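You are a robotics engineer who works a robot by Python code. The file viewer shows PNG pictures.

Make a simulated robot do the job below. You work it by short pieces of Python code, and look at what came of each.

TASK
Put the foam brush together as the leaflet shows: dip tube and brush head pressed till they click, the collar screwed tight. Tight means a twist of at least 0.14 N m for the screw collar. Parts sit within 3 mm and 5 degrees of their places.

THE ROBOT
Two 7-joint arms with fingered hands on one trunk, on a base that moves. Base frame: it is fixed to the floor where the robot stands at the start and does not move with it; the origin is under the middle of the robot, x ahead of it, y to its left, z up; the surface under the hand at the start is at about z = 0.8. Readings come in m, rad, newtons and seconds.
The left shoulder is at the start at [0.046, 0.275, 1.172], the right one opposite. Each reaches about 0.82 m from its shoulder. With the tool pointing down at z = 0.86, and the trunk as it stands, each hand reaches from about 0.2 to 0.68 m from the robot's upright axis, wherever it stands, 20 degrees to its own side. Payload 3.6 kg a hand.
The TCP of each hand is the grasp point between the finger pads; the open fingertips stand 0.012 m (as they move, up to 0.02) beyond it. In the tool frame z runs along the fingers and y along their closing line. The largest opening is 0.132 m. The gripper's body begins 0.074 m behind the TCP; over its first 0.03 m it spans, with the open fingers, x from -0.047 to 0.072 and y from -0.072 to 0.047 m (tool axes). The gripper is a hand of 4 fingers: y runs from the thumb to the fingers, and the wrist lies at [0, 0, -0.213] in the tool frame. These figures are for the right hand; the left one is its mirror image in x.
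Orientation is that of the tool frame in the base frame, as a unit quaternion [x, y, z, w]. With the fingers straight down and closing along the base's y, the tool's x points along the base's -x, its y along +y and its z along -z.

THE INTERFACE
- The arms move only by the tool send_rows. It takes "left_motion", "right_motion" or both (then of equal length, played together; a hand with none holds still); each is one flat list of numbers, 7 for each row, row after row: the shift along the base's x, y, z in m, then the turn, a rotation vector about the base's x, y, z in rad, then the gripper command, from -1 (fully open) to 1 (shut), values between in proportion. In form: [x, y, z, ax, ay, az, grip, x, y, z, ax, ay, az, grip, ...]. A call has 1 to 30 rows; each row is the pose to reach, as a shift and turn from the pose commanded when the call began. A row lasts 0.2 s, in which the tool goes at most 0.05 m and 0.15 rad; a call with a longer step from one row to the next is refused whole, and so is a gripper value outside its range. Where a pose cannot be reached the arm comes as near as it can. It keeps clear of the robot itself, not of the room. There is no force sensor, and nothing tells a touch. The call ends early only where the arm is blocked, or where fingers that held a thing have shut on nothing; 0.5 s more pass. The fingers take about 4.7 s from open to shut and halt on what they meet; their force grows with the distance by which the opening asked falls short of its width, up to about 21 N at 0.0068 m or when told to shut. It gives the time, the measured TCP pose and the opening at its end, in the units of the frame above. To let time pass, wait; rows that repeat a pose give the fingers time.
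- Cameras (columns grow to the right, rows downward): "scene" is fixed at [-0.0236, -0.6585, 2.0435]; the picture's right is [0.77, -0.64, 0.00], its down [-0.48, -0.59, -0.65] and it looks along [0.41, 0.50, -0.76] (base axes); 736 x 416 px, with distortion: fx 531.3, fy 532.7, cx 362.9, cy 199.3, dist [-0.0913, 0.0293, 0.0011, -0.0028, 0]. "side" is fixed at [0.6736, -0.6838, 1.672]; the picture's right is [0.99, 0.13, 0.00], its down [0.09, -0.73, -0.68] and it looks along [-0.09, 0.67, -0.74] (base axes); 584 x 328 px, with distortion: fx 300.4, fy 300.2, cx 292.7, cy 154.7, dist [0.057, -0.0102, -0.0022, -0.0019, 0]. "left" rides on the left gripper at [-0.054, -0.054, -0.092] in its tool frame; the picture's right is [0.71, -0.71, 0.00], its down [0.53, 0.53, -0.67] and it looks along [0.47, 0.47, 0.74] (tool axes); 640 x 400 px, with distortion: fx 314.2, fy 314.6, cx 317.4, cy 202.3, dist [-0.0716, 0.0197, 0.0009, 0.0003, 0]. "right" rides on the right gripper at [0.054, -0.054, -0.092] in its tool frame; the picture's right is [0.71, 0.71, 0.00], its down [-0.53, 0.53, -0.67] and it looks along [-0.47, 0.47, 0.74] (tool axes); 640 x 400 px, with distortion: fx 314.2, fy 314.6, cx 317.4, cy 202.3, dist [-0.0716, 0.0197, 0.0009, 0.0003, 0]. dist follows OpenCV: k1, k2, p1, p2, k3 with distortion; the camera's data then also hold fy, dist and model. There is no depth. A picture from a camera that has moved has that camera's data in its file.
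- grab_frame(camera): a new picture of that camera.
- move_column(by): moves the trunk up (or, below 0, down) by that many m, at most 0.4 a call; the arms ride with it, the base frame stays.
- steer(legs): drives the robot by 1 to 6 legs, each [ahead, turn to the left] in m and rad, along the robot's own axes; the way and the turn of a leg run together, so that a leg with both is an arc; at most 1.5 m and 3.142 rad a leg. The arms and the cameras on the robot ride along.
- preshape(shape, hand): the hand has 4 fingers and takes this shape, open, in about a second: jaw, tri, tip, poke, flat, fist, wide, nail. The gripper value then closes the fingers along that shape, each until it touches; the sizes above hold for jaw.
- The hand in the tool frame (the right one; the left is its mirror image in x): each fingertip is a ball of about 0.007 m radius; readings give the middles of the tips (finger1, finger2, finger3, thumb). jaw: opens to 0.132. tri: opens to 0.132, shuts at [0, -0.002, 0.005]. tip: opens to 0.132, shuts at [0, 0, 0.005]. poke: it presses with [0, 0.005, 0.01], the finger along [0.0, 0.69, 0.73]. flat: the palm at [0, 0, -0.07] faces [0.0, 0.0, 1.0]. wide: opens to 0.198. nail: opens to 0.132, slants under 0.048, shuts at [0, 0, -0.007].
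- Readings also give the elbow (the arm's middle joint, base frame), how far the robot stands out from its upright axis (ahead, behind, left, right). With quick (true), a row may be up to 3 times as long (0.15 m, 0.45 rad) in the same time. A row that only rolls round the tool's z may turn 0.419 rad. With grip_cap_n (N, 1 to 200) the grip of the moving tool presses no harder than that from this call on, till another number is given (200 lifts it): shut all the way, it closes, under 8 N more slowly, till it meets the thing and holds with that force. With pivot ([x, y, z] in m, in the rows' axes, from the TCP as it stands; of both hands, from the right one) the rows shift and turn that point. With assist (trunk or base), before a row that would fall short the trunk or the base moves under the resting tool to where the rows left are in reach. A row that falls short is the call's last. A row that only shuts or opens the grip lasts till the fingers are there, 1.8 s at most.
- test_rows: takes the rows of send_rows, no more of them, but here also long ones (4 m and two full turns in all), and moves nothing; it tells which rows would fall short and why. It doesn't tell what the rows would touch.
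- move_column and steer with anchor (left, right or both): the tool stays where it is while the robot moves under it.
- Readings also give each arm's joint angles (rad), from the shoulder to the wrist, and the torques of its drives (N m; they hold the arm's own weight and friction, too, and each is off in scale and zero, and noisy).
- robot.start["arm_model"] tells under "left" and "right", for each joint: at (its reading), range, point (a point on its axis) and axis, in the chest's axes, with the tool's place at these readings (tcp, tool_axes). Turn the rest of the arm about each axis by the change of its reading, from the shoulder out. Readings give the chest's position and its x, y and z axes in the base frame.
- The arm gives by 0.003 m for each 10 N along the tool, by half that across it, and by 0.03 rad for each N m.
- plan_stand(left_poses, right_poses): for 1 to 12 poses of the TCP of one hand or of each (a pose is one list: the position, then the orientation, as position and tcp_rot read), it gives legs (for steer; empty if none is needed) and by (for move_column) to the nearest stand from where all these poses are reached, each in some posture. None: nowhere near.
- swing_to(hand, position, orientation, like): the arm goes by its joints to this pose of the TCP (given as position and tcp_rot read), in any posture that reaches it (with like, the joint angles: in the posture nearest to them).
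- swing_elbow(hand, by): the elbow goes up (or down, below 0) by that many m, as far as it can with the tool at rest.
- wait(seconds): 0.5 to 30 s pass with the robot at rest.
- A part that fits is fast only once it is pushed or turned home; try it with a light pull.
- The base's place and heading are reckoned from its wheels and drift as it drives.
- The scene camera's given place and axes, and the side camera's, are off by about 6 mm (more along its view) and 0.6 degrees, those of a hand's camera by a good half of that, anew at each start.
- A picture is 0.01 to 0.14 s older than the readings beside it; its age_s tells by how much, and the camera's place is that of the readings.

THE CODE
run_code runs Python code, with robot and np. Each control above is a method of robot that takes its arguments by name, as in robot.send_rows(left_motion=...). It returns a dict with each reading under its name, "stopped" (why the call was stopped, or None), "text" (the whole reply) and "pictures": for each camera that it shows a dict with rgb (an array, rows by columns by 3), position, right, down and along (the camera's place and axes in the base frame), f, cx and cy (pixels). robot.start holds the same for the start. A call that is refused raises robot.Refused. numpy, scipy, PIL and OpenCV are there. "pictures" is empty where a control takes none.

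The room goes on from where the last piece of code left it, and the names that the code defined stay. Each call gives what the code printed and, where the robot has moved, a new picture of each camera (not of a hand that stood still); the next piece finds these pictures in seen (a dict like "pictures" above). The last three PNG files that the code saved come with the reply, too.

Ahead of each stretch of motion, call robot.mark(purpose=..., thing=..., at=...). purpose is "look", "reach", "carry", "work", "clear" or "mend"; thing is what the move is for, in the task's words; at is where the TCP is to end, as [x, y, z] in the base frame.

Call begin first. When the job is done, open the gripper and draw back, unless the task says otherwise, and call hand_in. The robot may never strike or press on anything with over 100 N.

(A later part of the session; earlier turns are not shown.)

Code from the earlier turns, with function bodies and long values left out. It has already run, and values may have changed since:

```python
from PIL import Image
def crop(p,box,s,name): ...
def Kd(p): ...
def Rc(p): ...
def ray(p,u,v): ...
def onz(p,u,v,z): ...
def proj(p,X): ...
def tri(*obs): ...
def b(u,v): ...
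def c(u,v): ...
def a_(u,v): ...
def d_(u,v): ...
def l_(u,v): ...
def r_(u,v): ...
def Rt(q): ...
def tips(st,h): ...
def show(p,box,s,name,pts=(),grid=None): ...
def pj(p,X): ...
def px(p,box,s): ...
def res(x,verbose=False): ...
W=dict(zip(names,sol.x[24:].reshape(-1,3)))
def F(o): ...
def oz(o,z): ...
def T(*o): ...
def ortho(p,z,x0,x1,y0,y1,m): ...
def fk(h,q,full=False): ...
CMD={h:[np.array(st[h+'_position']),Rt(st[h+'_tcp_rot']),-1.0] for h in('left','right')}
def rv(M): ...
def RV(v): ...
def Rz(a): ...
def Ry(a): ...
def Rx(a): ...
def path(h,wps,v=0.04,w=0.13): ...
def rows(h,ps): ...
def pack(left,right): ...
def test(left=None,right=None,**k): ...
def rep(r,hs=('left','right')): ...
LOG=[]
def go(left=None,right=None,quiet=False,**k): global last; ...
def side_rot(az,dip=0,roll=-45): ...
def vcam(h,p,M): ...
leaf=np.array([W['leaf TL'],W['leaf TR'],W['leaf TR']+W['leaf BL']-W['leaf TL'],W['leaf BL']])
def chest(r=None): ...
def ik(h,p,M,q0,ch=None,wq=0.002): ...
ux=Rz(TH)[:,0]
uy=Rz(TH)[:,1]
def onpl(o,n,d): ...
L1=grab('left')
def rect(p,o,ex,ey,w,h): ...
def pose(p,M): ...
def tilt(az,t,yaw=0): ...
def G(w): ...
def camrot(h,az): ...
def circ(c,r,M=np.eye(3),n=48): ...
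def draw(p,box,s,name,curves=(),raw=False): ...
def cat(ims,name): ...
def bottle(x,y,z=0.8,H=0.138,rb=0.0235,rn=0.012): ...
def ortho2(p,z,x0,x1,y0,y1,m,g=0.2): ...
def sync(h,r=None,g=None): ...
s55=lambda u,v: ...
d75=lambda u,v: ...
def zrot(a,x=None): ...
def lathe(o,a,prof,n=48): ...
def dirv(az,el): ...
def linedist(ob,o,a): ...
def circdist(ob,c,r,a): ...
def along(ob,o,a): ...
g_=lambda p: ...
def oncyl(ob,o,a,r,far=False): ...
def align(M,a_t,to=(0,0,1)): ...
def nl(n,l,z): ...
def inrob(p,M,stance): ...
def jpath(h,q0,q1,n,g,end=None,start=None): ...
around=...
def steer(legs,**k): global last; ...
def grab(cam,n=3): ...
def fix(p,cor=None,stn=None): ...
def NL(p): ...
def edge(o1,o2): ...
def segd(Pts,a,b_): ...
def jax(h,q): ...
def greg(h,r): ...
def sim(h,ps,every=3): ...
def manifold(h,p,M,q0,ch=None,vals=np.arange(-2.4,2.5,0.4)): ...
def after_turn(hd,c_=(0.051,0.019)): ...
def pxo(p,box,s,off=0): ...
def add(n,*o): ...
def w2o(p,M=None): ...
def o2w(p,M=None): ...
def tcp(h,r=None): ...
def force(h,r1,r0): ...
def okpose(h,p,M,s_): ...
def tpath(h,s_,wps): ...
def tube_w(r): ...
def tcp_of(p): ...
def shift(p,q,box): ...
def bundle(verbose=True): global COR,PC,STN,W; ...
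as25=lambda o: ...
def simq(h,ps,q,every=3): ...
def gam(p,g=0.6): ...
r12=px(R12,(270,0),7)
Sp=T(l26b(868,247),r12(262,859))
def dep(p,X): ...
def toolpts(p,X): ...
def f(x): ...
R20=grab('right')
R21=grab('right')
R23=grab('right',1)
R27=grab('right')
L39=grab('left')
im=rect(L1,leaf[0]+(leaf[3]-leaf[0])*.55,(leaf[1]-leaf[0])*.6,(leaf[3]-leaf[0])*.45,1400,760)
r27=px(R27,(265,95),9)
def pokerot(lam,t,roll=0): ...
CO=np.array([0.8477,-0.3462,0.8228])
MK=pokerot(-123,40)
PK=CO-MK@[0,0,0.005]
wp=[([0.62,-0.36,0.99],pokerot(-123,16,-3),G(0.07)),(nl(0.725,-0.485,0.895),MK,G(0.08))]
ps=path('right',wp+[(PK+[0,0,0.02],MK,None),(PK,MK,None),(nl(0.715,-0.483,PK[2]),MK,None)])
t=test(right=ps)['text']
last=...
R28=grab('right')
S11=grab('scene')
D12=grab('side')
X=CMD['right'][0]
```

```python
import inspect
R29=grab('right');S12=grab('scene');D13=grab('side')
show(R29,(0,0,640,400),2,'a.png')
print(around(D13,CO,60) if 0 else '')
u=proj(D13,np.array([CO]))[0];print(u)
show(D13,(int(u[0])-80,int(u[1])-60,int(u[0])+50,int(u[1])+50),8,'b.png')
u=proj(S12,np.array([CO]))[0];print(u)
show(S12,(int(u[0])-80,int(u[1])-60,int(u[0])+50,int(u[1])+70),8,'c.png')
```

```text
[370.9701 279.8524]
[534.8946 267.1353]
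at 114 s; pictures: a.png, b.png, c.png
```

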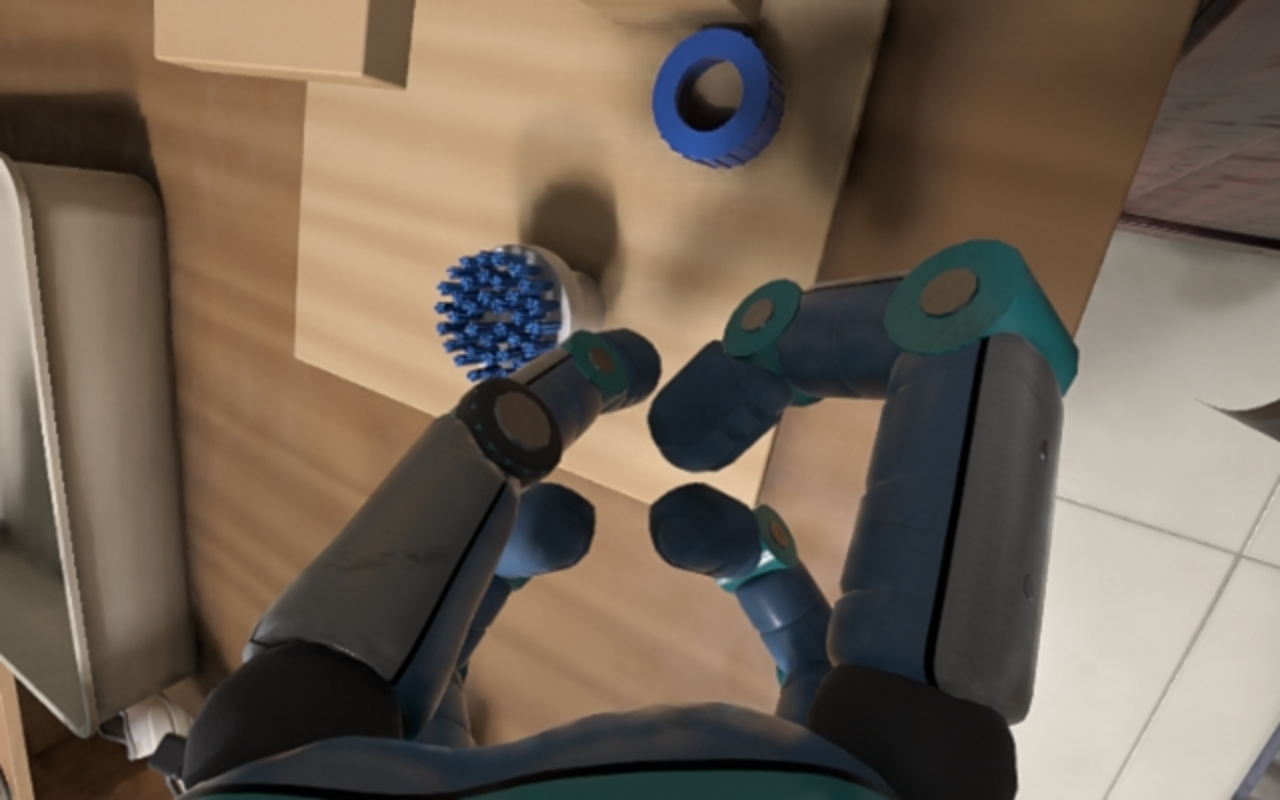

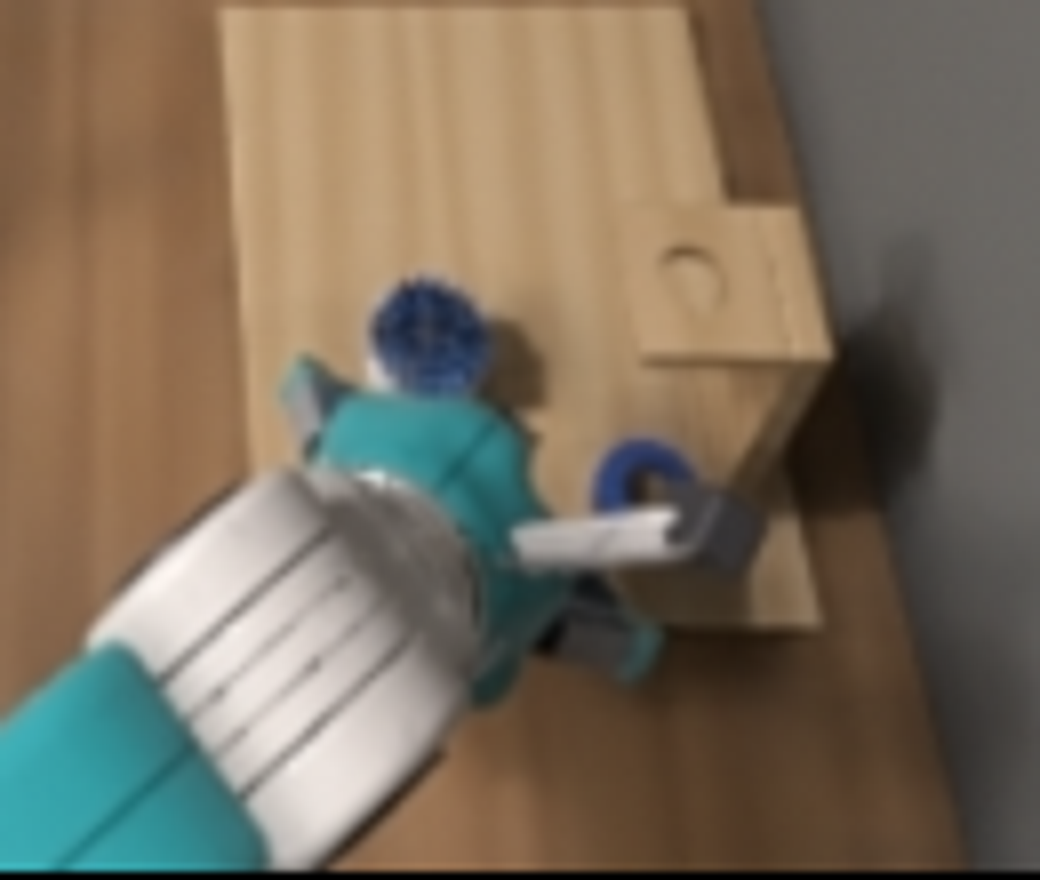

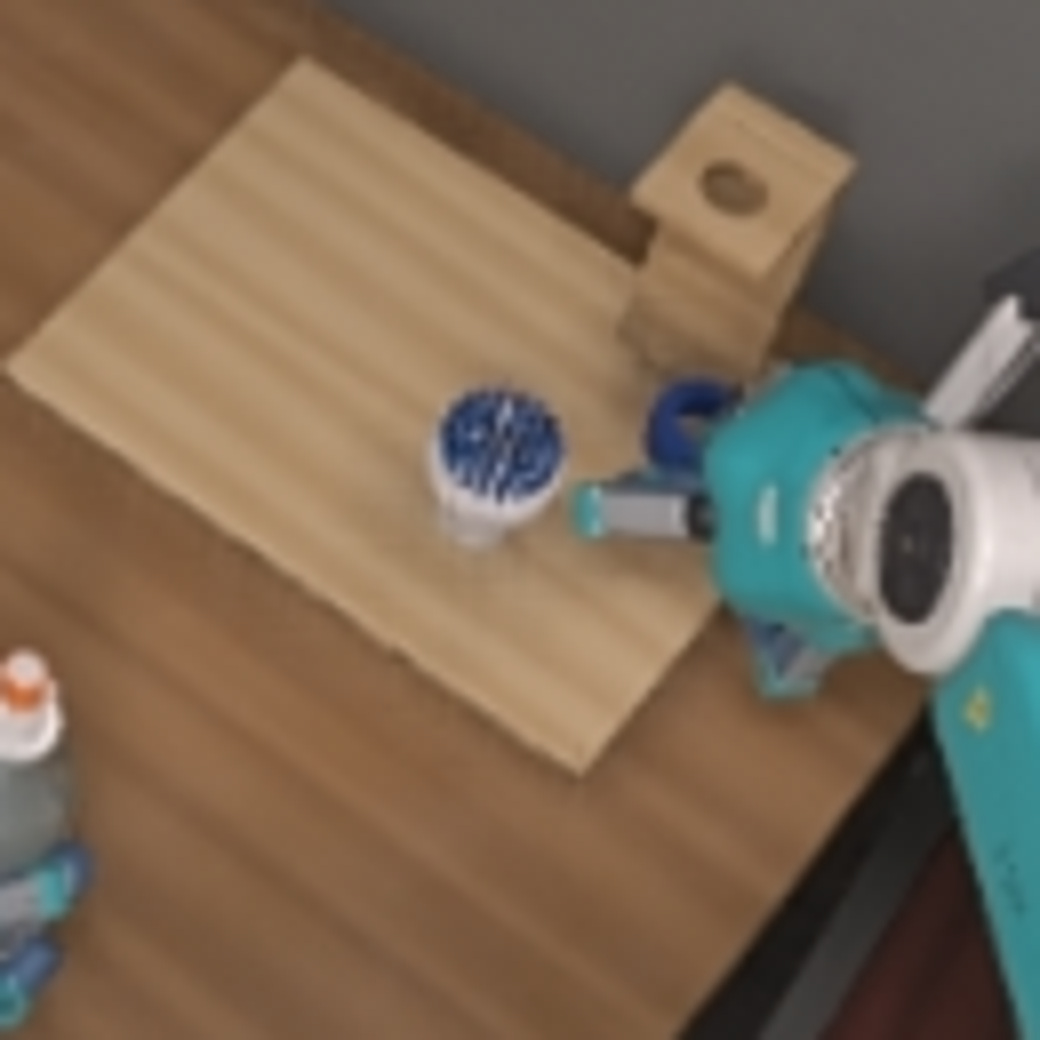

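```python
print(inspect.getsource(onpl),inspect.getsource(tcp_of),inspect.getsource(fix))
a,M=tcp_of(R29);f_=px(R29,(0,0),2)
for nm,uv,nrm,off in [('f1 kn',(948,290),1,-0.008),('f1 j2',(757,315),1,-0.007),('th kn',(522,422),0,0.008),('th j2',(600,360),0,0.007),('f2 j2',(778,535),0,0.007)]:
    try:
        X=onpl(f_(*uv),a+M[:,nrm]*off,M[:,nrm]);print(nm,(M.T@(X-a)).round(4))
    except Exception as e: print(e);break
```

```text
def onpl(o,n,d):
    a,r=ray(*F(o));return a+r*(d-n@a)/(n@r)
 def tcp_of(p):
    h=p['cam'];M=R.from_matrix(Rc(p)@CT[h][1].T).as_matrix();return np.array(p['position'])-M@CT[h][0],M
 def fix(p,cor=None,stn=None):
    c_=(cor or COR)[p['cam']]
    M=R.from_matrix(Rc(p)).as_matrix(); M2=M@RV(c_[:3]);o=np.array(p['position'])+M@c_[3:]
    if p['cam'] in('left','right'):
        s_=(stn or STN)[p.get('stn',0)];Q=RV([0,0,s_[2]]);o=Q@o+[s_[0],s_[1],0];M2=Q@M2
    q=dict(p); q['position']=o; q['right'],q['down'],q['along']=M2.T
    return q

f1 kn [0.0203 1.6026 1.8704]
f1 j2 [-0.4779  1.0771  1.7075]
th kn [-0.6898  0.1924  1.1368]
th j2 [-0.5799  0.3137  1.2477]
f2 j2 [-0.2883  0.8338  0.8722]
at 114 s; pictures: none, as the robot has not moved
```

```python
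for nm,uv,nrm,off in [('f1 kn',(948,290),1,-0.008),('f1 j2',(757,315),1,-0.007),('th kn',(522,422),0,0.008),('th j2',(600,360),0,0.007),('f2 j2',(778,535),0,0.007),('th tip',(632,365),0,0.0),('f1 tip',(700,420),1,0.0)]:
    n_=M[:,nrm];X=onpl(f_(*uv),n_,n_@a+off);print(nm,(M.T@(X-a)).round(4))
```

```text
f1 kn [ 0.0554 -0.008  -0.0386]
f1 j2 [ 0.0336 -0.007  -0.0196]
th kn [ 0.008  -0.0254 -0.0361]
th j2 [ 0.007  -0.0126 -0.011 ]
f2 j2 [ 0.007   0.0339 -0.022 ]
th tip [-0.      0.0017  0.0066]
f1 tip [ 0.0167 -0.     -0.0231]
at 114 s; pictures: none, as the robot has not moved
```

```python
def fing(az,ch):
    d=np.array([np.cos(np.radians(az)),np.sin(np.radians(az)),0]);o=[]
    for (r0,z0,q0),(r1,z1,q1) in zip(ch[:-1],ch[1:]):
        for s in np.linspace(0,1,7): o.append([*(d*(r0+(r1-r0)*s)+[0,0,z0+(z1-z0)*s]),q0+(q1-q0)*s])
    return o
BODY=[[0.02*np.cos(t),0.02*np.sin(t),z,0.028] for t in np.arange(0,6.28,.785) for z in(-0.1,-0.125)]+[[0,0,z,0.046] for z in(-0.16,-0.19,-0.22)]+[[0.058,-0.058,-0.102,0.024]]+[[0.058-0.03*s,-0.058+0.03*s,-0.11-0.05*s,0.012] for s in(0.3,.6,1)]
RET=[(0.033,-0.1,0.012),(0.0555,-0.0386,0.0125),(0.0336,-0.0196,0.01),(0.017,-0.024,0.008)]
THB=[(0.033,-0.1,0.012),(0.0254,-0.036,0.012),(0.0126,-0.011,0.009),(-0.001,0.0056,0.0075)]
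HP=np.array(fing(0,RET)+fing(90,RET)+fing(180,RET)+fing(-90,THB)+BODY)
BR=T(px(R29,(0,0),2)(497,317),px(D13,(290,219),8)(430,335),px(S12,(454,207),8)(501,442));print('brush',BR)
BRn=NL(np.array([0.770,-0.315,0.853]))
UM=np.array([ux,uy,[0,0,1]])
def dbox(P,lo,hi): return np.linalg.norm(np.maximum(0,np.maximum(np.array(lo)-P,P-np.array(hi))),axis=1)
def dcyl(P,c,r,z0,z1):
    return np.hypot(np.maximum(0,np.hypot(P[:,0]-c[0],P[:,1]-c[1])-r),np.maximum(0,np.maximum(z0-P[:,2],P[:,2]-z1)))
def clear(H,p,M):
    P=(p+H[:,:3]@M.T)@UM.T;r=H[:,3]
    return np.array([np.minimum(dcyl(P,BRn,0.0215,0.826,0.853),dcyl(P,BRn,0.0135,0.8,0.83))-r,dbox(P,(0.816,-0.462,0.8),(0.827,-0.413,0.94))-r,dbox(P,(0.768,-0.462,0.934),(0.827,-0.413,0.943))-r,P[:,2]-r-0.806,0.8765-P[:,0]-r]).min(1)
SH=np.array([0.237,-0.508,1.17]);res=[]
ends=[CO,nl(0.765,-0.478,CO[2]),nl(0.74,-0.481,CO[2]),nl(0.715,-0.481,CO[2])]
for lam in range(-170,-95,6):
  for t in (25,30,35,40,45,50):
    for roll in range(-75,76,15):
        M=pokerot(lam,t,roll);cl=np.min([clear(HP,e-M@[0,0,0.005],M) for e in ends],0)
        wr=np.linalg.norm(CO-M@[0,0,0.005]-M[:,2]*0.213-SH)
        dl=M@np.array([0,0.69,0.73]);ta=np.degrees(np.arccos(-dl[2]/np.linalg.norm(dl)))
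        if wr<0.592: res.append((min(cl[0],cl[1],cl[2],cl[4],cl[3]+0.01),lam,t,roll,wr,ta,cl))
res.sort(key=lambda x:-x[0])
for r in res[:25]: print(np.round(r[:6],3),r[6].round(3))
print(np.min([clear(HP,e-MK@[0,0,0.005],MK) for e in ends],0))
```

```text
brush (array([ 0.77  , -0.3123,  0.8499]), [0.0009, 0.0005, 0.0004])
[   0.014 -128.      45.     -45.       0.552   30.981] [0.014 0.014 0.021 0.007 0.058]
[   0.013 -122.      45.     -45.       0.564   30.981] [0.016 0.013 0.023 0.007 0.046]
[   0.012 -134.      45.     -45.       0.542   30.981] [0.012 0.015 0.02  0.007 0.069]
[   0.012 -134.      50.     -45.       0.538   32.942] [0.013 0.016 0.029 0.002 0.074]
[   0.012 -128.      50.     -45.       0.549   32.942] [0.016 0.015 0.03  0.002 0.062]
[   0.012 -122.      50.     -45.       0.562   32.942] [0.019 0.014 0.032 0.002 0.05 ]
[   0.012 -116.      50.     -45.       0.576   32.942] [0.021 0.013 0.034 0.002 0.038]
[   0.012 -122.      40.     -60.       0.568   38.969] [0.015 0.012 0.014 0.007 0.054]
[   0.012 -128.      40.     -45.       0.557   29.666] [0.012 0.012 0.013 0.008 0.053]
[   0.012 -110.      50.     -45.       0.591   32.942] [0.023 0.012 0.035 0.002 0.026]
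[   0.011 -116.      45.     -45.       0.577   30.981] [0.018 0.011 0.025 0.007 0.035]
[   0.011 -122.      40.     -45.       0.568   29.666] [0.014 0.011 0.015 0.008 0.042]
[   0.011 -116.      45.     -60.       0.577   40.822] [0.021 0.012 0.021 0.001 0.045]
[   0.011 -122.      45.     -60.       0.564   40.822] [0.016 0.013 0.02  0.001 0.058]
[   0.011 -122.      45.     -30.       0.564   20.848] [0.011 0.013 0.023 0.001 0.039]
[   0.011 -116.      45.     -30.       0.577   20.848] [0.012 0.012 0.025 0.001 0.029]
[   0.011 -110.      45.     -30.       0.591   20.848] [0.014 0.011 0.027 0.001 0.019]
[   0.011 -116.      40.     -60.       0.579   38.969] [0.018 0.011 0.015 0.007 0.042]
[   0.011 -110.      40.     -75.       0.592   47.856] [0.017 0.011 0.013 0.003 0.045]
[   0.011 -110.      45.     -60.       0.591   40.822] [0.022 0.011 0.022 0.001 0.033]
[   0.011 -134.      40.     -45.       0.547   29.666] [0.011 0.013 0.011 0.008 0.064]
[   0.011 -116.      40.     -75.       0.579   47.856] [0.011 0.012 0.012 0.003 0.057]
[   0.011 -122.      40.     -30.       0.568   20.099] [0.011 0.011 0.014 0.007 0.033]
[   0.01  -110.      45.     -45.       0.591   30.981] [0.021 0.01  0.028 0.007 0.023]
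[   0.01  -116.      40.     -30.       0.579   20.099] [0.012 0.01  0.016 0.007 0.024]
[-0.0042  0.0154  0.0143  0.002   0.0326]
at 114 s; pictures: none, as the robot has not moved
```

```python
MK=pokerot(-123,42,-42);PK=CO-MK@[0,0.0005,0.0056]
off=np.array([0.0015,0.0005,-0.0015])
ps=path('right',[(PK+off+[-0.02,-0.012,0.032],MK,None,-6),(PK+off+[0,0,0.016],None,None,0.015)])
for p,M,g in ps: print(p.round(3),clear(HP,p,M).round(3))
t_=test(right=ps)['text'];print(t_);sim('right',ps)
if t_.startswith('every') and min(clear(HP,p,M).min() for p,M,g in ps)>0.008:
    robot.mark(purpose='reach',thing='screw collar',at=list(map(float,PK)))
    go(right=ps)
```

```text
[ 0.792 -0.377  0.889] [0.045 0.074 0.032 0.064 0.089]
[ 0.799 -0.374  0.883] [0.042 0.066 0.026 0.058 0.082]
[ 0.806 -0.371  0.876] [0.04  0.057 0.023 0.053 0.075]
[ 0.813 -0.367  0.87 ] [0.037 0.049 0.024 0.048 0.07 ]
[ 0.82  -0.364  0.864] [0.034 0.041 0.027 0.044 0.066]
[ 0.828 -0.361  0.858] [0.032 0.034 0.023 0.04  0.063]
[ 0.838 -0.355  0.85 ] [0.03  0.022 0.019 0.032 0.052]
[ 0.848 -0.349  0.842] [0.028 0.01  0.013 0.024 0.042]
every row is in reach
right fingertips at the last pose, as now bent (base frame): [[0.844, -0.377, 0.854], [0.822, -0.365, 0.853], [0.831, -0.349, 0.871], [0.848, -0.347, 0.84]]
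[ 1.05  1.03 -1.1   1.41 -1.53  0.73 -0.17] 0.0 elbow [ 0.498 -0.676  1.1  ] wrist [ 0.717 -0.493  1.051]
[ 1.05  0.94 -1.1   1.26 -1.48  0.71  0.08] 0.0 elbow [ 0.507 -0.653  1.085] wrist [ 0.737 -0.486  1.03 ]
[ 1.06  0.82 -1.09  1.06 -1.43  0.71  0.18] 0.0 elbow [ 0.517 -0.619  1.069] wrist [ 0.76  -0.474  1.008]
[ 1.07  0.76 -1.07  0.95 -1.4   0.72  0.12] 0.0 elbow [ 0.521 -0.602  1.063] wrist [ 0.77  -0.468  1.   ]
t 116.0 stopped None
right [ 0.8459 -0.3496  0.8442] err [-0.0017 -0.0008  0.0025] rot err [0.002  0.0035 0.0056] w 0.0
  q [1.072, 0.768, -1.066, 0.967, -1.4, 0.733, 0.117] tau [16.18, 5.8, 5.02, 1.94, 0.02, -0.48, -0.03] elbow [0.521, -0.6047, 1.0639]
  tips [[0.0191, -0.0002, -0.0265], [-0.0001, 0.0193, -0.0264], [-0.0188, 0.0, -0.0267], [-0.0009, -0.0005, 0.0043]]
base [0.1311, -0.2505, 0.227] chest [0.1363, -0.2524, 1.1477] [0.0287, 0.0066, 0.9996] [-0.425, 0.25]
at 116 s; pictures: scene, right, side
```

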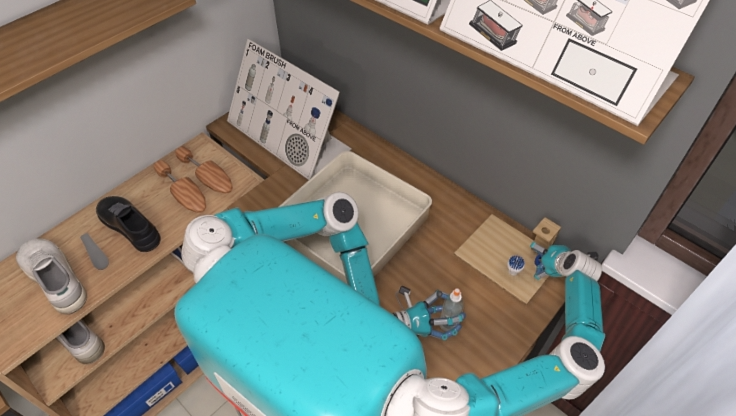

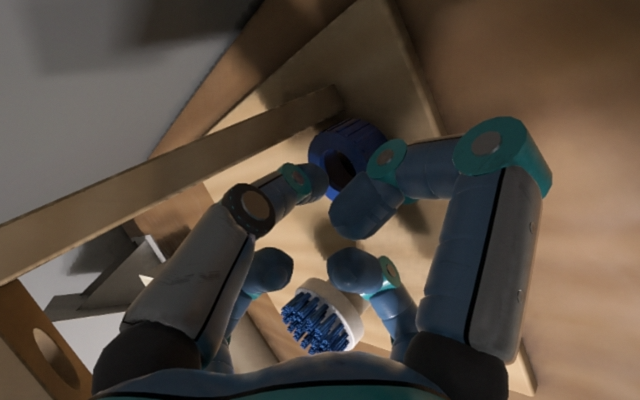

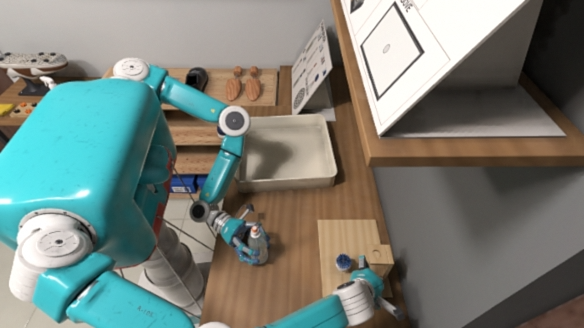

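```python
R30=grab('right');box=(270,100,420,230)
tp=tips(last,'right')[3];print(tp,tp-CO)
im=draw(R30,box,8,None,[circ(CO,0.0175),circ(CO,0.0102),[tp-[0,0,z] for z in np.arange(0,tp[2]-CO[2],0.001)],circ(CO-[0,0,0.0175],0.0175)])
Image.fromarray((255*(im/255)**0.5).astype(np.uint8)).save('a.png')
```

```text
[ 0.8476 -0.3464  0.8417] [-0.0001 -0.0002  0.0189]
at 116 s; pictures: a.png
```

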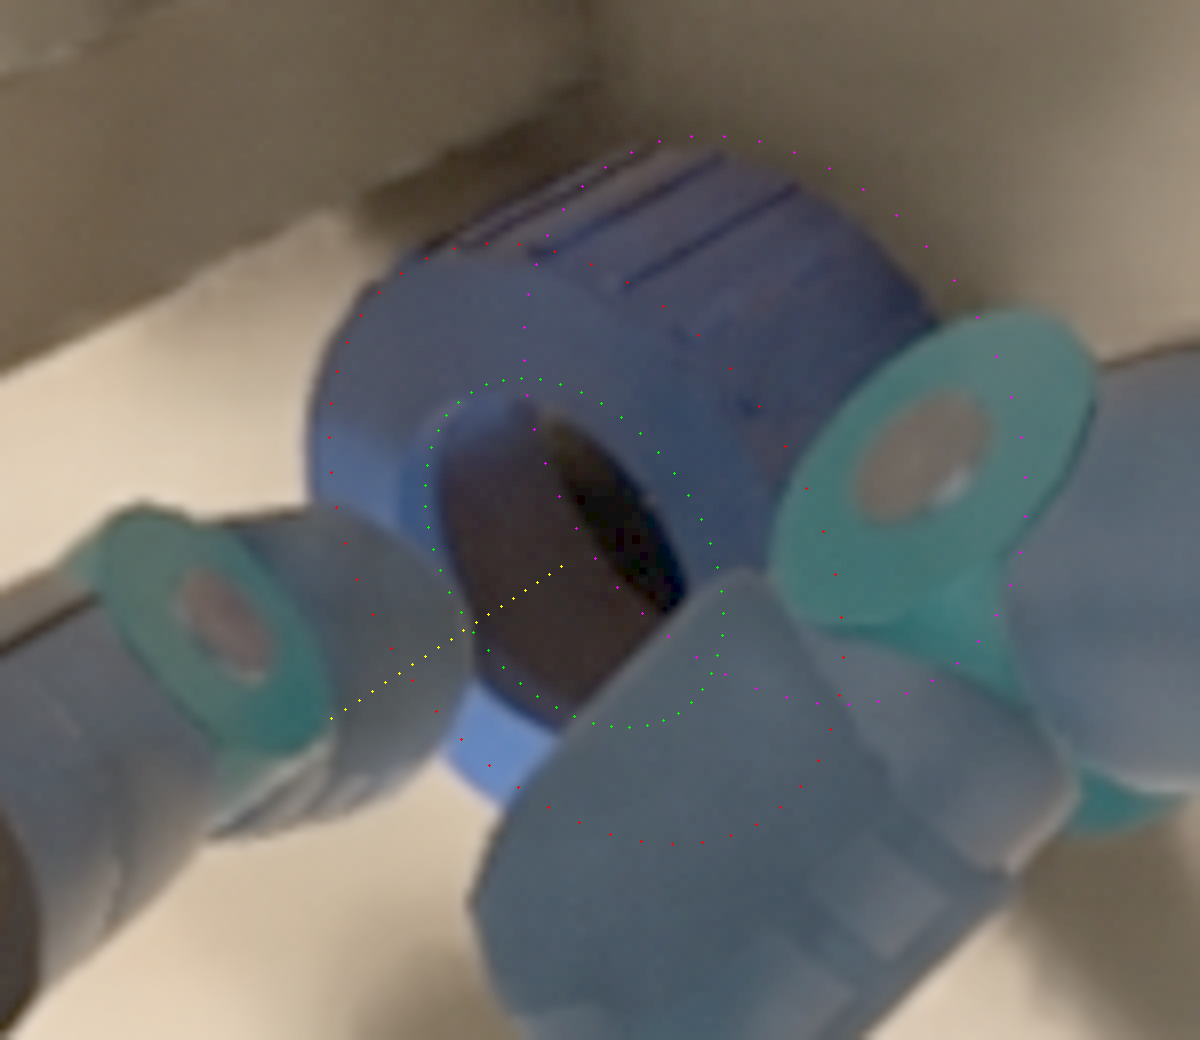

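```python
p0=CMD['right'][0]-0.0015*ux-[0,0,0.0175];o_=p0-CO
e1,e2,e3=nl(0.765,-0.476,CO[2])+o_,nl(0.74,-0.480,CO[2])+o_,nl(0.710,-0.480,CO[2])+o_
ps=path('right',[(p0,None,None,0.007),(e1,None,None,0.010),(e2,None,None,0.013),(e3,None,None,0.011)])
print(np.min([clear(HP,p,M) for p,M,g in ps],0).round(3),len(ps))
t_=test(right=ps)['text'];print(t_)
if t_.startswith('every'):
    robot.mark(purpose='work',thing='screw collar',at=list(map(float,e3)))
    go(right=ps)
```

```text
[0.011 0.011 0.014 0.006 0.042] 12
every row is in reach
right fingertips at the last pose, as now bent (base frame): [[0.764, -0.412, 0.838], [0.741, -0.398, 0.837], [0.751, -0.381, 0.855], [0.769, -0.378, 0.823]]
t 118.9 stopped None
right [ 0.7679 -0.3816  0.8269] err [ 0.0002 -0.001   0.0027] rot err [0.0011 0.0014 0.0004] w 0.0
  q [0.949, 1.035, -1.175, 1.459, -1.583, 0.555, 0.447] tau [13.16, 5.86, 6.4, 1.11, 0.08, -0.35, -0.11] elbow [0.4856, -0.6858, 1.0767]
  tips [[0.0191, -0.0002, -0.0265], [-0.0001, 0.0193, -0.0264], [-0.0188, 0.0, -0.0267], [-0.0009, -0.0005, 0.0043]]
base [0.1311, -0.2505, 0.227] chest [0.1363, -0.2524, 1.1481] [0.0285, 0.0066, 0.9996] [-0.425, 0.25]
at 119 s; pictures: scene, right, side
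```

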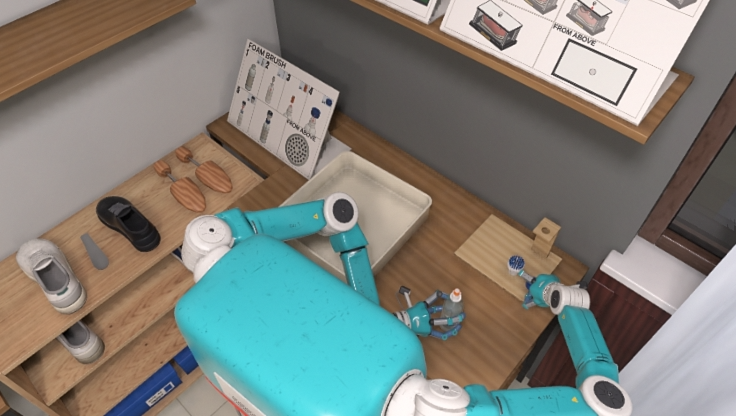

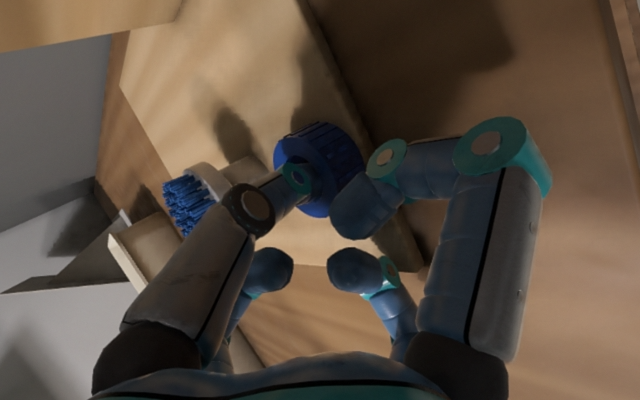

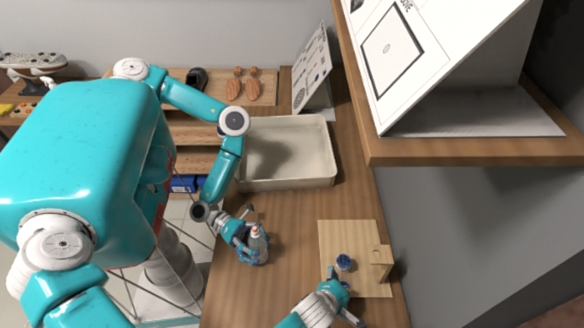

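```python
R31=grab('right');box=(255,100,405,230)
C2=nl(0.7115,-0.480,CO[2])
im=draw(gam(R31,0.5),box,8,'a.png',[circ(C2,0.0175),circ(C2,0.0102),[nl(n,-0.4965,0.8057) for n in np.arange(0.66,0.8,0.003)],circ(C2-[0,0,0.0175],0.0175)])
print(C2)
for az in (-82,8,-172,98):
    q,e,pp=ik('right',C2+[0,0,-0.003],camrot('right',az),np.array(last['right_joint angles']));print(az,q.round(2),e,pp[3])
# left hand geometry seen from the right camera earlier
a,M=tcp('left');print(a,a+M@[-0.054,-0.054,-0.092])
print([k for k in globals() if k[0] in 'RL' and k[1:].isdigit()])
for k in ['R%d'%i for i in range(14,28)]:
    if k in globals(): print(k,tcp_of(globals()[k])[0].round(3),np.round(globals()[k]['position'],3))
```

```text
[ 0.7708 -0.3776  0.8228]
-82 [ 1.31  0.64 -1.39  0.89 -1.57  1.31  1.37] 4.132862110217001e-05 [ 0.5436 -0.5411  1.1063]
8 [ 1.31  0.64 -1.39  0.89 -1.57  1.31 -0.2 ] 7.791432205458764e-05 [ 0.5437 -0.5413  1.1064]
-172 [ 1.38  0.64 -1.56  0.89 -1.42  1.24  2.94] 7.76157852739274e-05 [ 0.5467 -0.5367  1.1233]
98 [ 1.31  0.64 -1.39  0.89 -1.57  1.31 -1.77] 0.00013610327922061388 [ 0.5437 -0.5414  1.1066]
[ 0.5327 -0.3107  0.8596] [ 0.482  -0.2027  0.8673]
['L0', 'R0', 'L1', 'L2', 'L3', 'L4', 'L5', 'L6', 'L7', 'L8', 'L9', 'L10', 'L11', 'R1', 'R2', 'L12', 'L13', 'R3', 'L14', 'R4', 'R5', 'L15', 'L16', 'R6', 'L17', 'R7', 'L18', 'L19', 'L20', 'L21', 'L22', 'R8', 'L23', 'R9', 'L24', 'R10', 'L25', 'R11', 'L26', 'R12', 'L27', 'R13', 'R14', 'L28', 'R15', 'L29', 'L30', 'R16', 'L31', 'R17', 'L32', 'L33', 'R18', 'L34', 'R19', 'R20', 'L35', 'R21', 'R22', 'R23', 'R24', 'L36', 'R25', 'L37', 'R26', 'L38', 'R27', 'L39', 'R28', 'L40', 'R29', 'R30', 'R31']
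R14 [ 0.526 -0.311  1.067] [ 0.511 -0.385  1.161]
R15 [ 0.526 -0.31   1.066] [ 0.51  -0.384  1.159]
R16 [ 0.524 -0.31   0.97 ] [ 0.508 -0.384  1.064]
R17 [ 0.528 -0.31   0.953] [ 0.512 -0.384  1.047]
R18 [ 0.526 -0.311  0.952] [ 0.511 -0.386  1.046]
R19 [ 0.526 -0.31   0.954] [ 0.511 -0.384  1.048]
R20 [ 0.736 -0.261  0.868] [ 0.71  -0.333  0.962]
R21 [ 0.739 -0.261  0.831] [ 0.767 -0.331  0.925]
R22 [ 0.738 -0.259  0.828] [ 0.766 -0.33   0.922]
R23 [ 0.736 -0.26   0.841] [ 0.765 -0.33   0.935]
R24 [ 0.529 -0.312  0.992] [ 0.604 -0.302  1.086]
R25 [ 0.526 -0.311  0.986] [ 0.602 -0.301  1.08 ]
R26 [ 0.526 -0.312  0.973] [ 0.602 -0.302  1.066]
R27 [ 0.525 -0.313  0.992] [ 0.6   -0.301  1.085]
at 119 s; pictures: a.png
```

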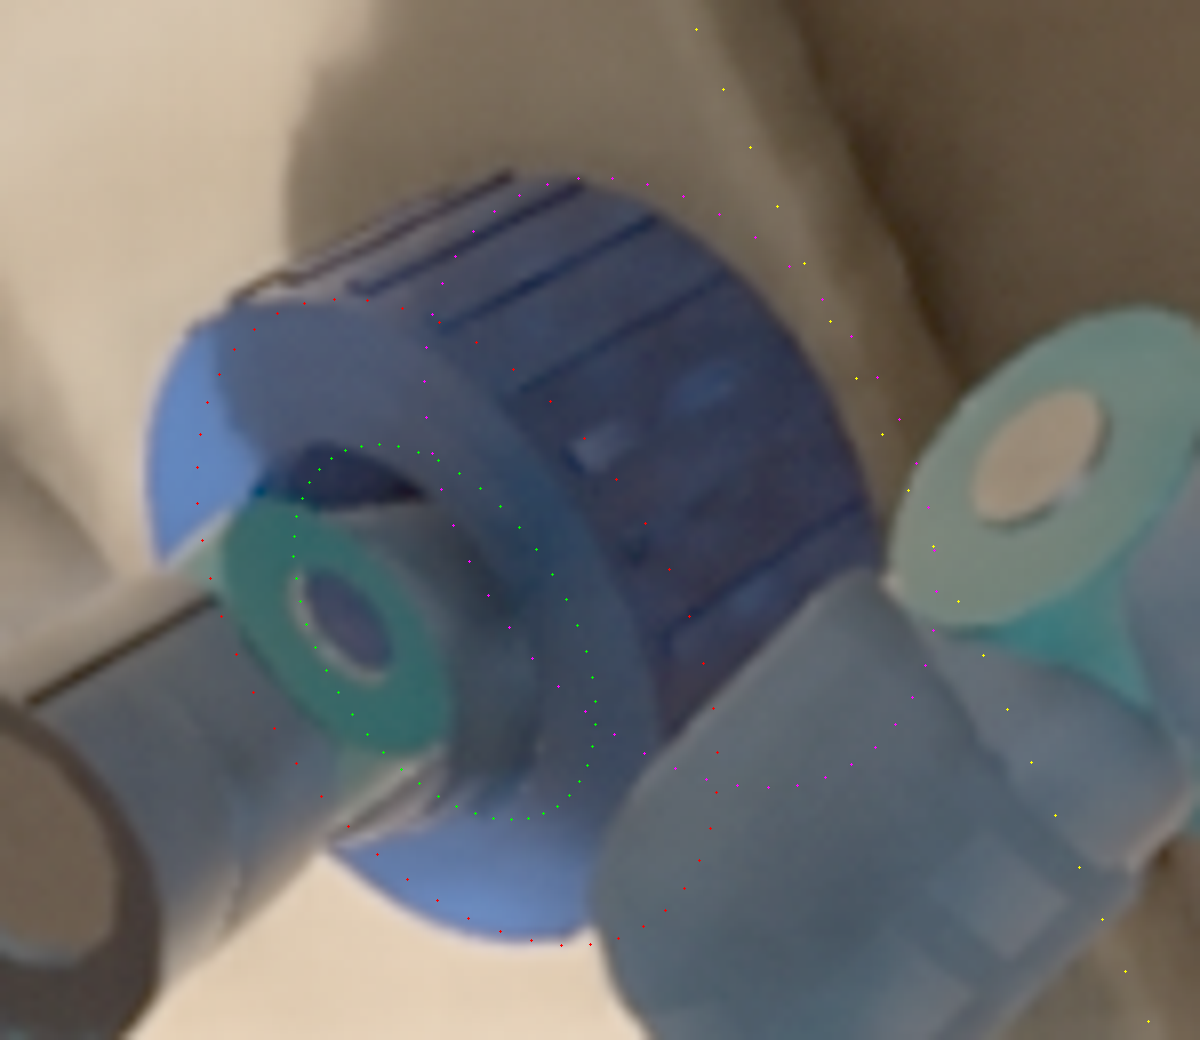

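```python
def HJ(w):
    r=w/2+0.007;ch=[(0.035,-0.1,0.012),(max(0.04+r*0.5,r-0.012),-0.039,0.0125),(r+0.011,-0.012,0.01),(r,0.005,0.0075)]
    return np.array(sum([fing(a,ch) for a in(0,90,180,270)],[])+BODY)
MC=camrot('right',98);p=CMD['right'][0]
PA=nl(0.680,-0.482,0.885)
ps=path('right',[(p+0.003*ux+[0,0,0.02],None,None,0.01),(PA,MC,None,-17)],w=0.148)
print(np.min([clear(HP,p,M) for p,M,g in ps],0).round(3),len(ps),clear(HJ(0.132),PA,MC).round(3),clear(HJ(0.056),C2+0.003*uy,MC).round(3), np.linalg.norm(rv(MC@MK.T)))
t_=test(right=ps)['text'];print(t_);sim('right',ps)
if t_.startswith('every') and np.min([clear(HP,p,M) for p,M,g in ps])>0.009 and np.linalg.norm(rv(MC@MK.T))<17*0.149:
    robot.mark(purpose='reach',thing='screw collar',at=[0.770,-0.375,0.821])
    go(right=ps)
    if not last['stopped']:
        last=robot.preshape(shape='jaw',hand='right');CMD['right'][2]=-1;rep(last,['right'])
```

```text
[0.022 0.048 0.019 0.013 0.088] 20 [0.02  0.067 0.023 0.066 0.127] [0.004 0.051 0.012 0.004 0.112] 2.298318457303193
every row is in reach
right fingertips at the last pose, as now bent (base frame): [[0.751, -0.369, 0.914], [0.755, -0.396, 0.914], [0.728, -0.4, 0.914], [0.739, -0.385, 0.882]]
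[ 0.96  1.03 -1.17  1.45 -1.58  0.56  0.45] 0.0 elbow [ 0.487 -0.685  1.077] wrist [ 0.691 -0.5    0.989]
[ 0.98  1.03 -1.14  1.43 -1.49  0.65  0.25] 0.0 elbow [ 0.489 -0.683  1.083] wrist [ 0.702 -0.501  1.008]
[ 1.02  0.99 -1.1   1.32 -1.36  0.88 -0.25] 0.0 elbow [ 0.5   -0.667  1.086] wrist [ 0.727 -0.498  1.028]
[ 1.1   0.93 -1.11  1.22 -1.34  1.08 -0.64] 0.0 elbow [ 0.514 -0.645  1.095] wrist [ 0.748 -0.483  1.048]
[ 1.18  0.88 -1.16  1.15 -1.38  1.24 -0.97] 0.0 elbow [ 0.526 -0.622  1.108] wrist [ 0.76  -0.457  1.067]
[ 1.26  0.84 -1.22  1.14 -1.46  1.35 -1.26] 0.0 elbow [ 0.534 -0.603  1.121] wrist [ 0.76  -0.426  1.084]
[ 1.32  0.82 -1.28  1.2  -1.56  1.42 -1.52] 0.0 elbow [ 0.539 -0.591  1.134] wrist [ 0.747 -0.394  1.095]
[ 1.34  0.82 -1.31  1.23 -1.59  1.43 -1.59] 0.0 elbow [ 0.54  -0.589  1.139] wrist [ 0.74  -0.384  1.098]
t 123.4 stopped None
right [ 0.7394 -0.3835  0.8868] err [-0.0004  0.0004  0.0018] rot err [-0.0045  0.0045 -0.0004] w 0.0
  q [1.344, 0.82, -1.297, 1.236, -1.595, 1.447, -1.59] tau [16.21, 4.19, 5.57, 0.18, 0.01, 0.02, -0.01] elbow [0.541, -0.5895, 1.1371]
  tips [[0.0191, -0.0002, -0.0265], [-0.0001, 0.0193, -0.0264], [-0.0188, 0.0, -0.0267], [-0.0009, -0.0005, 0.0043]]
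base [0.1311, -0.2505, 0.227] chest [0.1364, -0.2523, 1.1481] [0.0286, 0.0067, 0.9996] [-0.425, 0.25]
t 124.3 stopped None
right [ 0.7394 -0.384   0.8864] err [-0.0004 -0.0001  0.0014] rot err [-0.0045  0.0045 -0.0031] w 0.1277
  q [1.342, 0.822, -1.297, 1.234, -1.593, 1.447, -1.59] tau [16.1, 4.79, 5.69, 0.5, 0.0, -0.04, -0.05] elbow [0.5398, -0.5914, 1.1383]
  tips [[0.0699, -0.0003, 0.0062], [-0.0001, 0.0707, 0.0059], [-0.0696, 0.0001, 0.0066], [0.0001, -0.0703, 0.0063]]
base [0.1311, -0.2505, 0.227] chest [0.1363, -0.2524, 1.1481] [0.0286, 0.0066, 0.9996] [-0.425, 0.25]
at 124 s; pictures: scene, right, side
```

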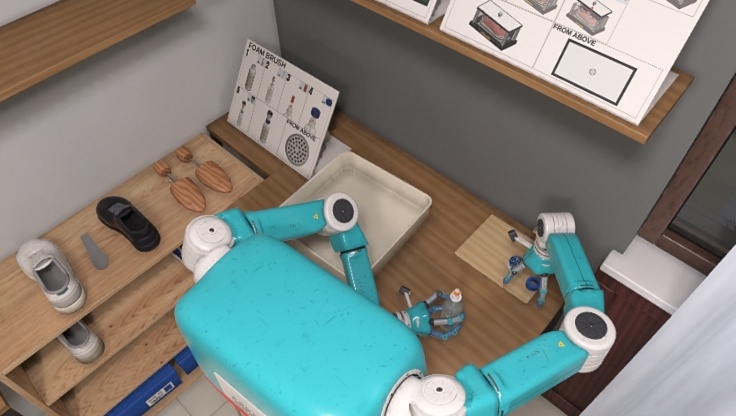

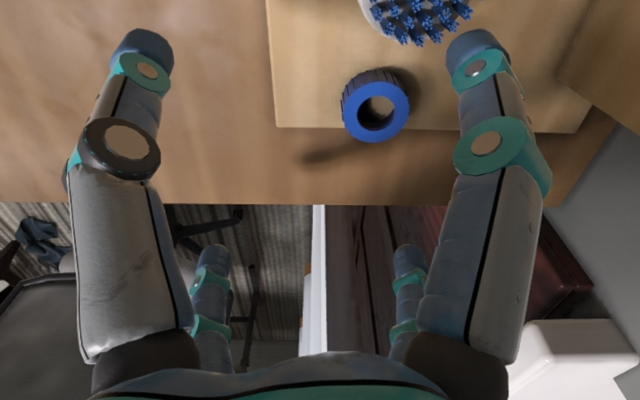

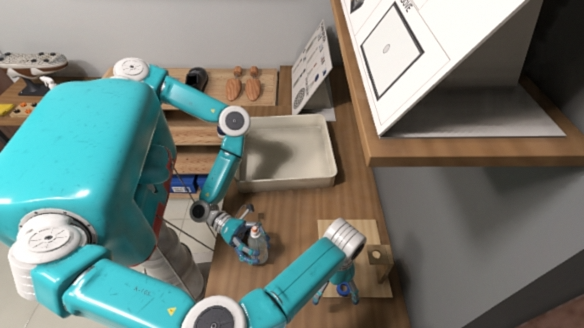

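```python
R32=grab('right');box=(320,0,490,150)
f_=px(R32,(0,0),1)
C3=oz(f_(377,112),CO[2]);print(C3,NL(C3))
print(T(f_(377,112),px(R31,(255,100),8)(392,632)))
BRc=np.array([0.770,-0.3135,0.8057])
draw(gam(R32,0.7),box,7,'a.png',[circ(C3,0.0175),circ(C3,0.0102),circ(C3-[0,0,0.0175],0.0175)]+lathe(BRc,[0,0,1],[(0.022,0.021),(0.033,0.021)]))
```

```text
[ 0.7714 -0.3778  0.8228] [ 0.712  -0.4803  0.8228]
(array([ 0.7714, -0.3768,  0.8246]), [0.0006, 0.0006])
at 124 s; pictures: a.png
```

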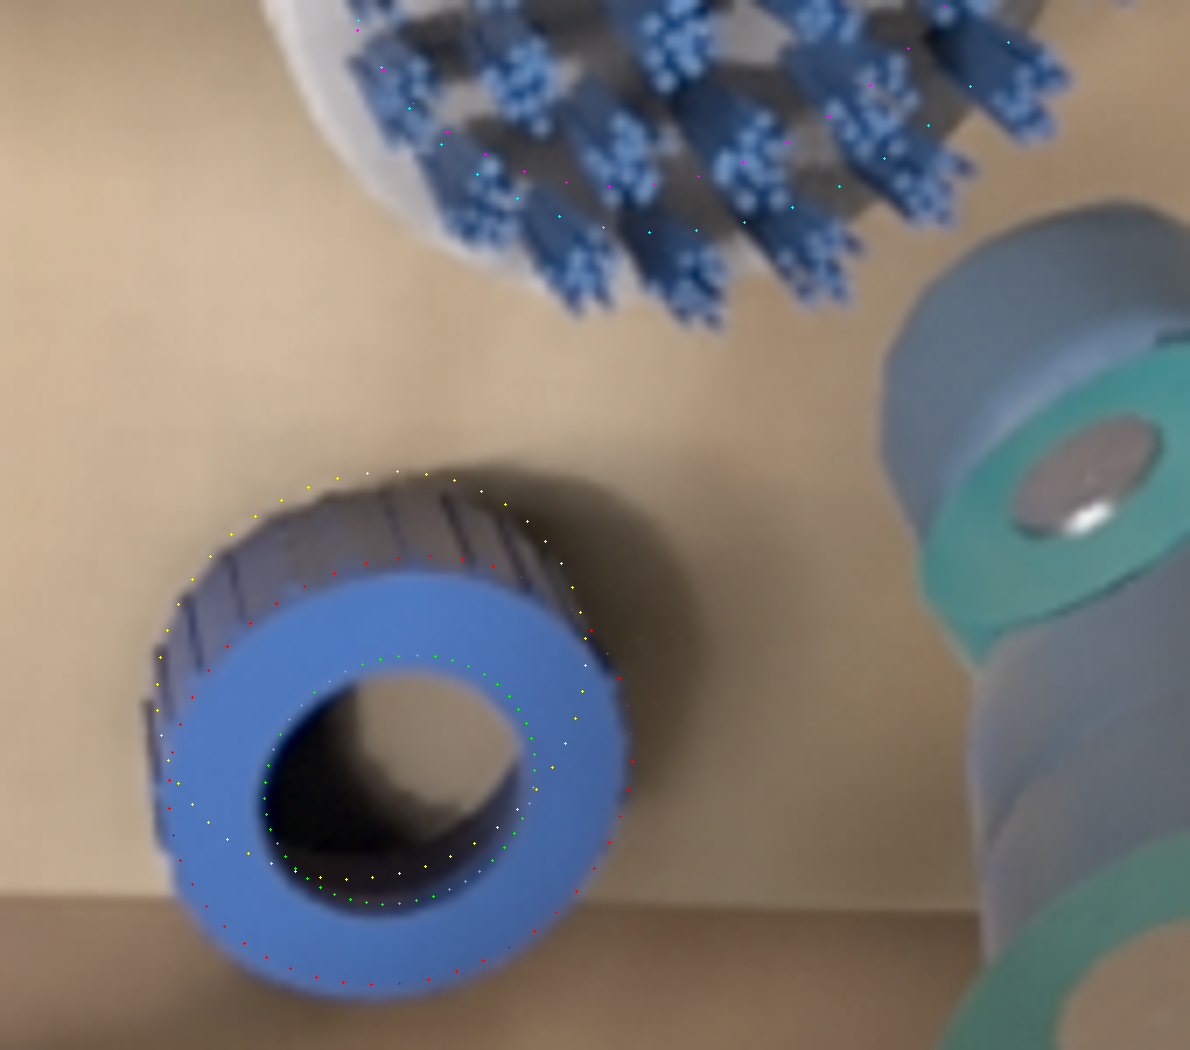

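```python
S13=grab('scene');D14=grab('side')
prof=[(0,0.013),(0.022,0.013),(0.022,0.021),(0.033,0.021),(0.047,0.019)]
ims=[]
for p,w_,s in [(R29,55,5),(R30,55,5),(R31,55,5),(R20,55,5),(R21,55,5),(R23,55,5)]:
    u=proj(p,np.array([BRc+[0,0,0.027]]))[0].astype(int);print(u)
    ims.append(draw(gam(p,0.7),(u[0]-w_,u[1]-w_,u[0]+w_,u[1]+w_),s,None,lathe(BRc,[0,0,1],prof)))
cat(ims[:3],'a.png');cat(ims[3:],'b.png')
cat([show(S12,(495,245,545,295),8,None),show(S13,(495,245,545,295),8,None),show(D13,(320,240,370,290),8,None),show(D14,(320,240,370,290),8,None)],'c.png')
```

```text
[268 155]
[338 304]
[225 193]
[193  58]
[283   9]
[278  -3]
at 124 s; pictures: a.png, b.png, c.png
```

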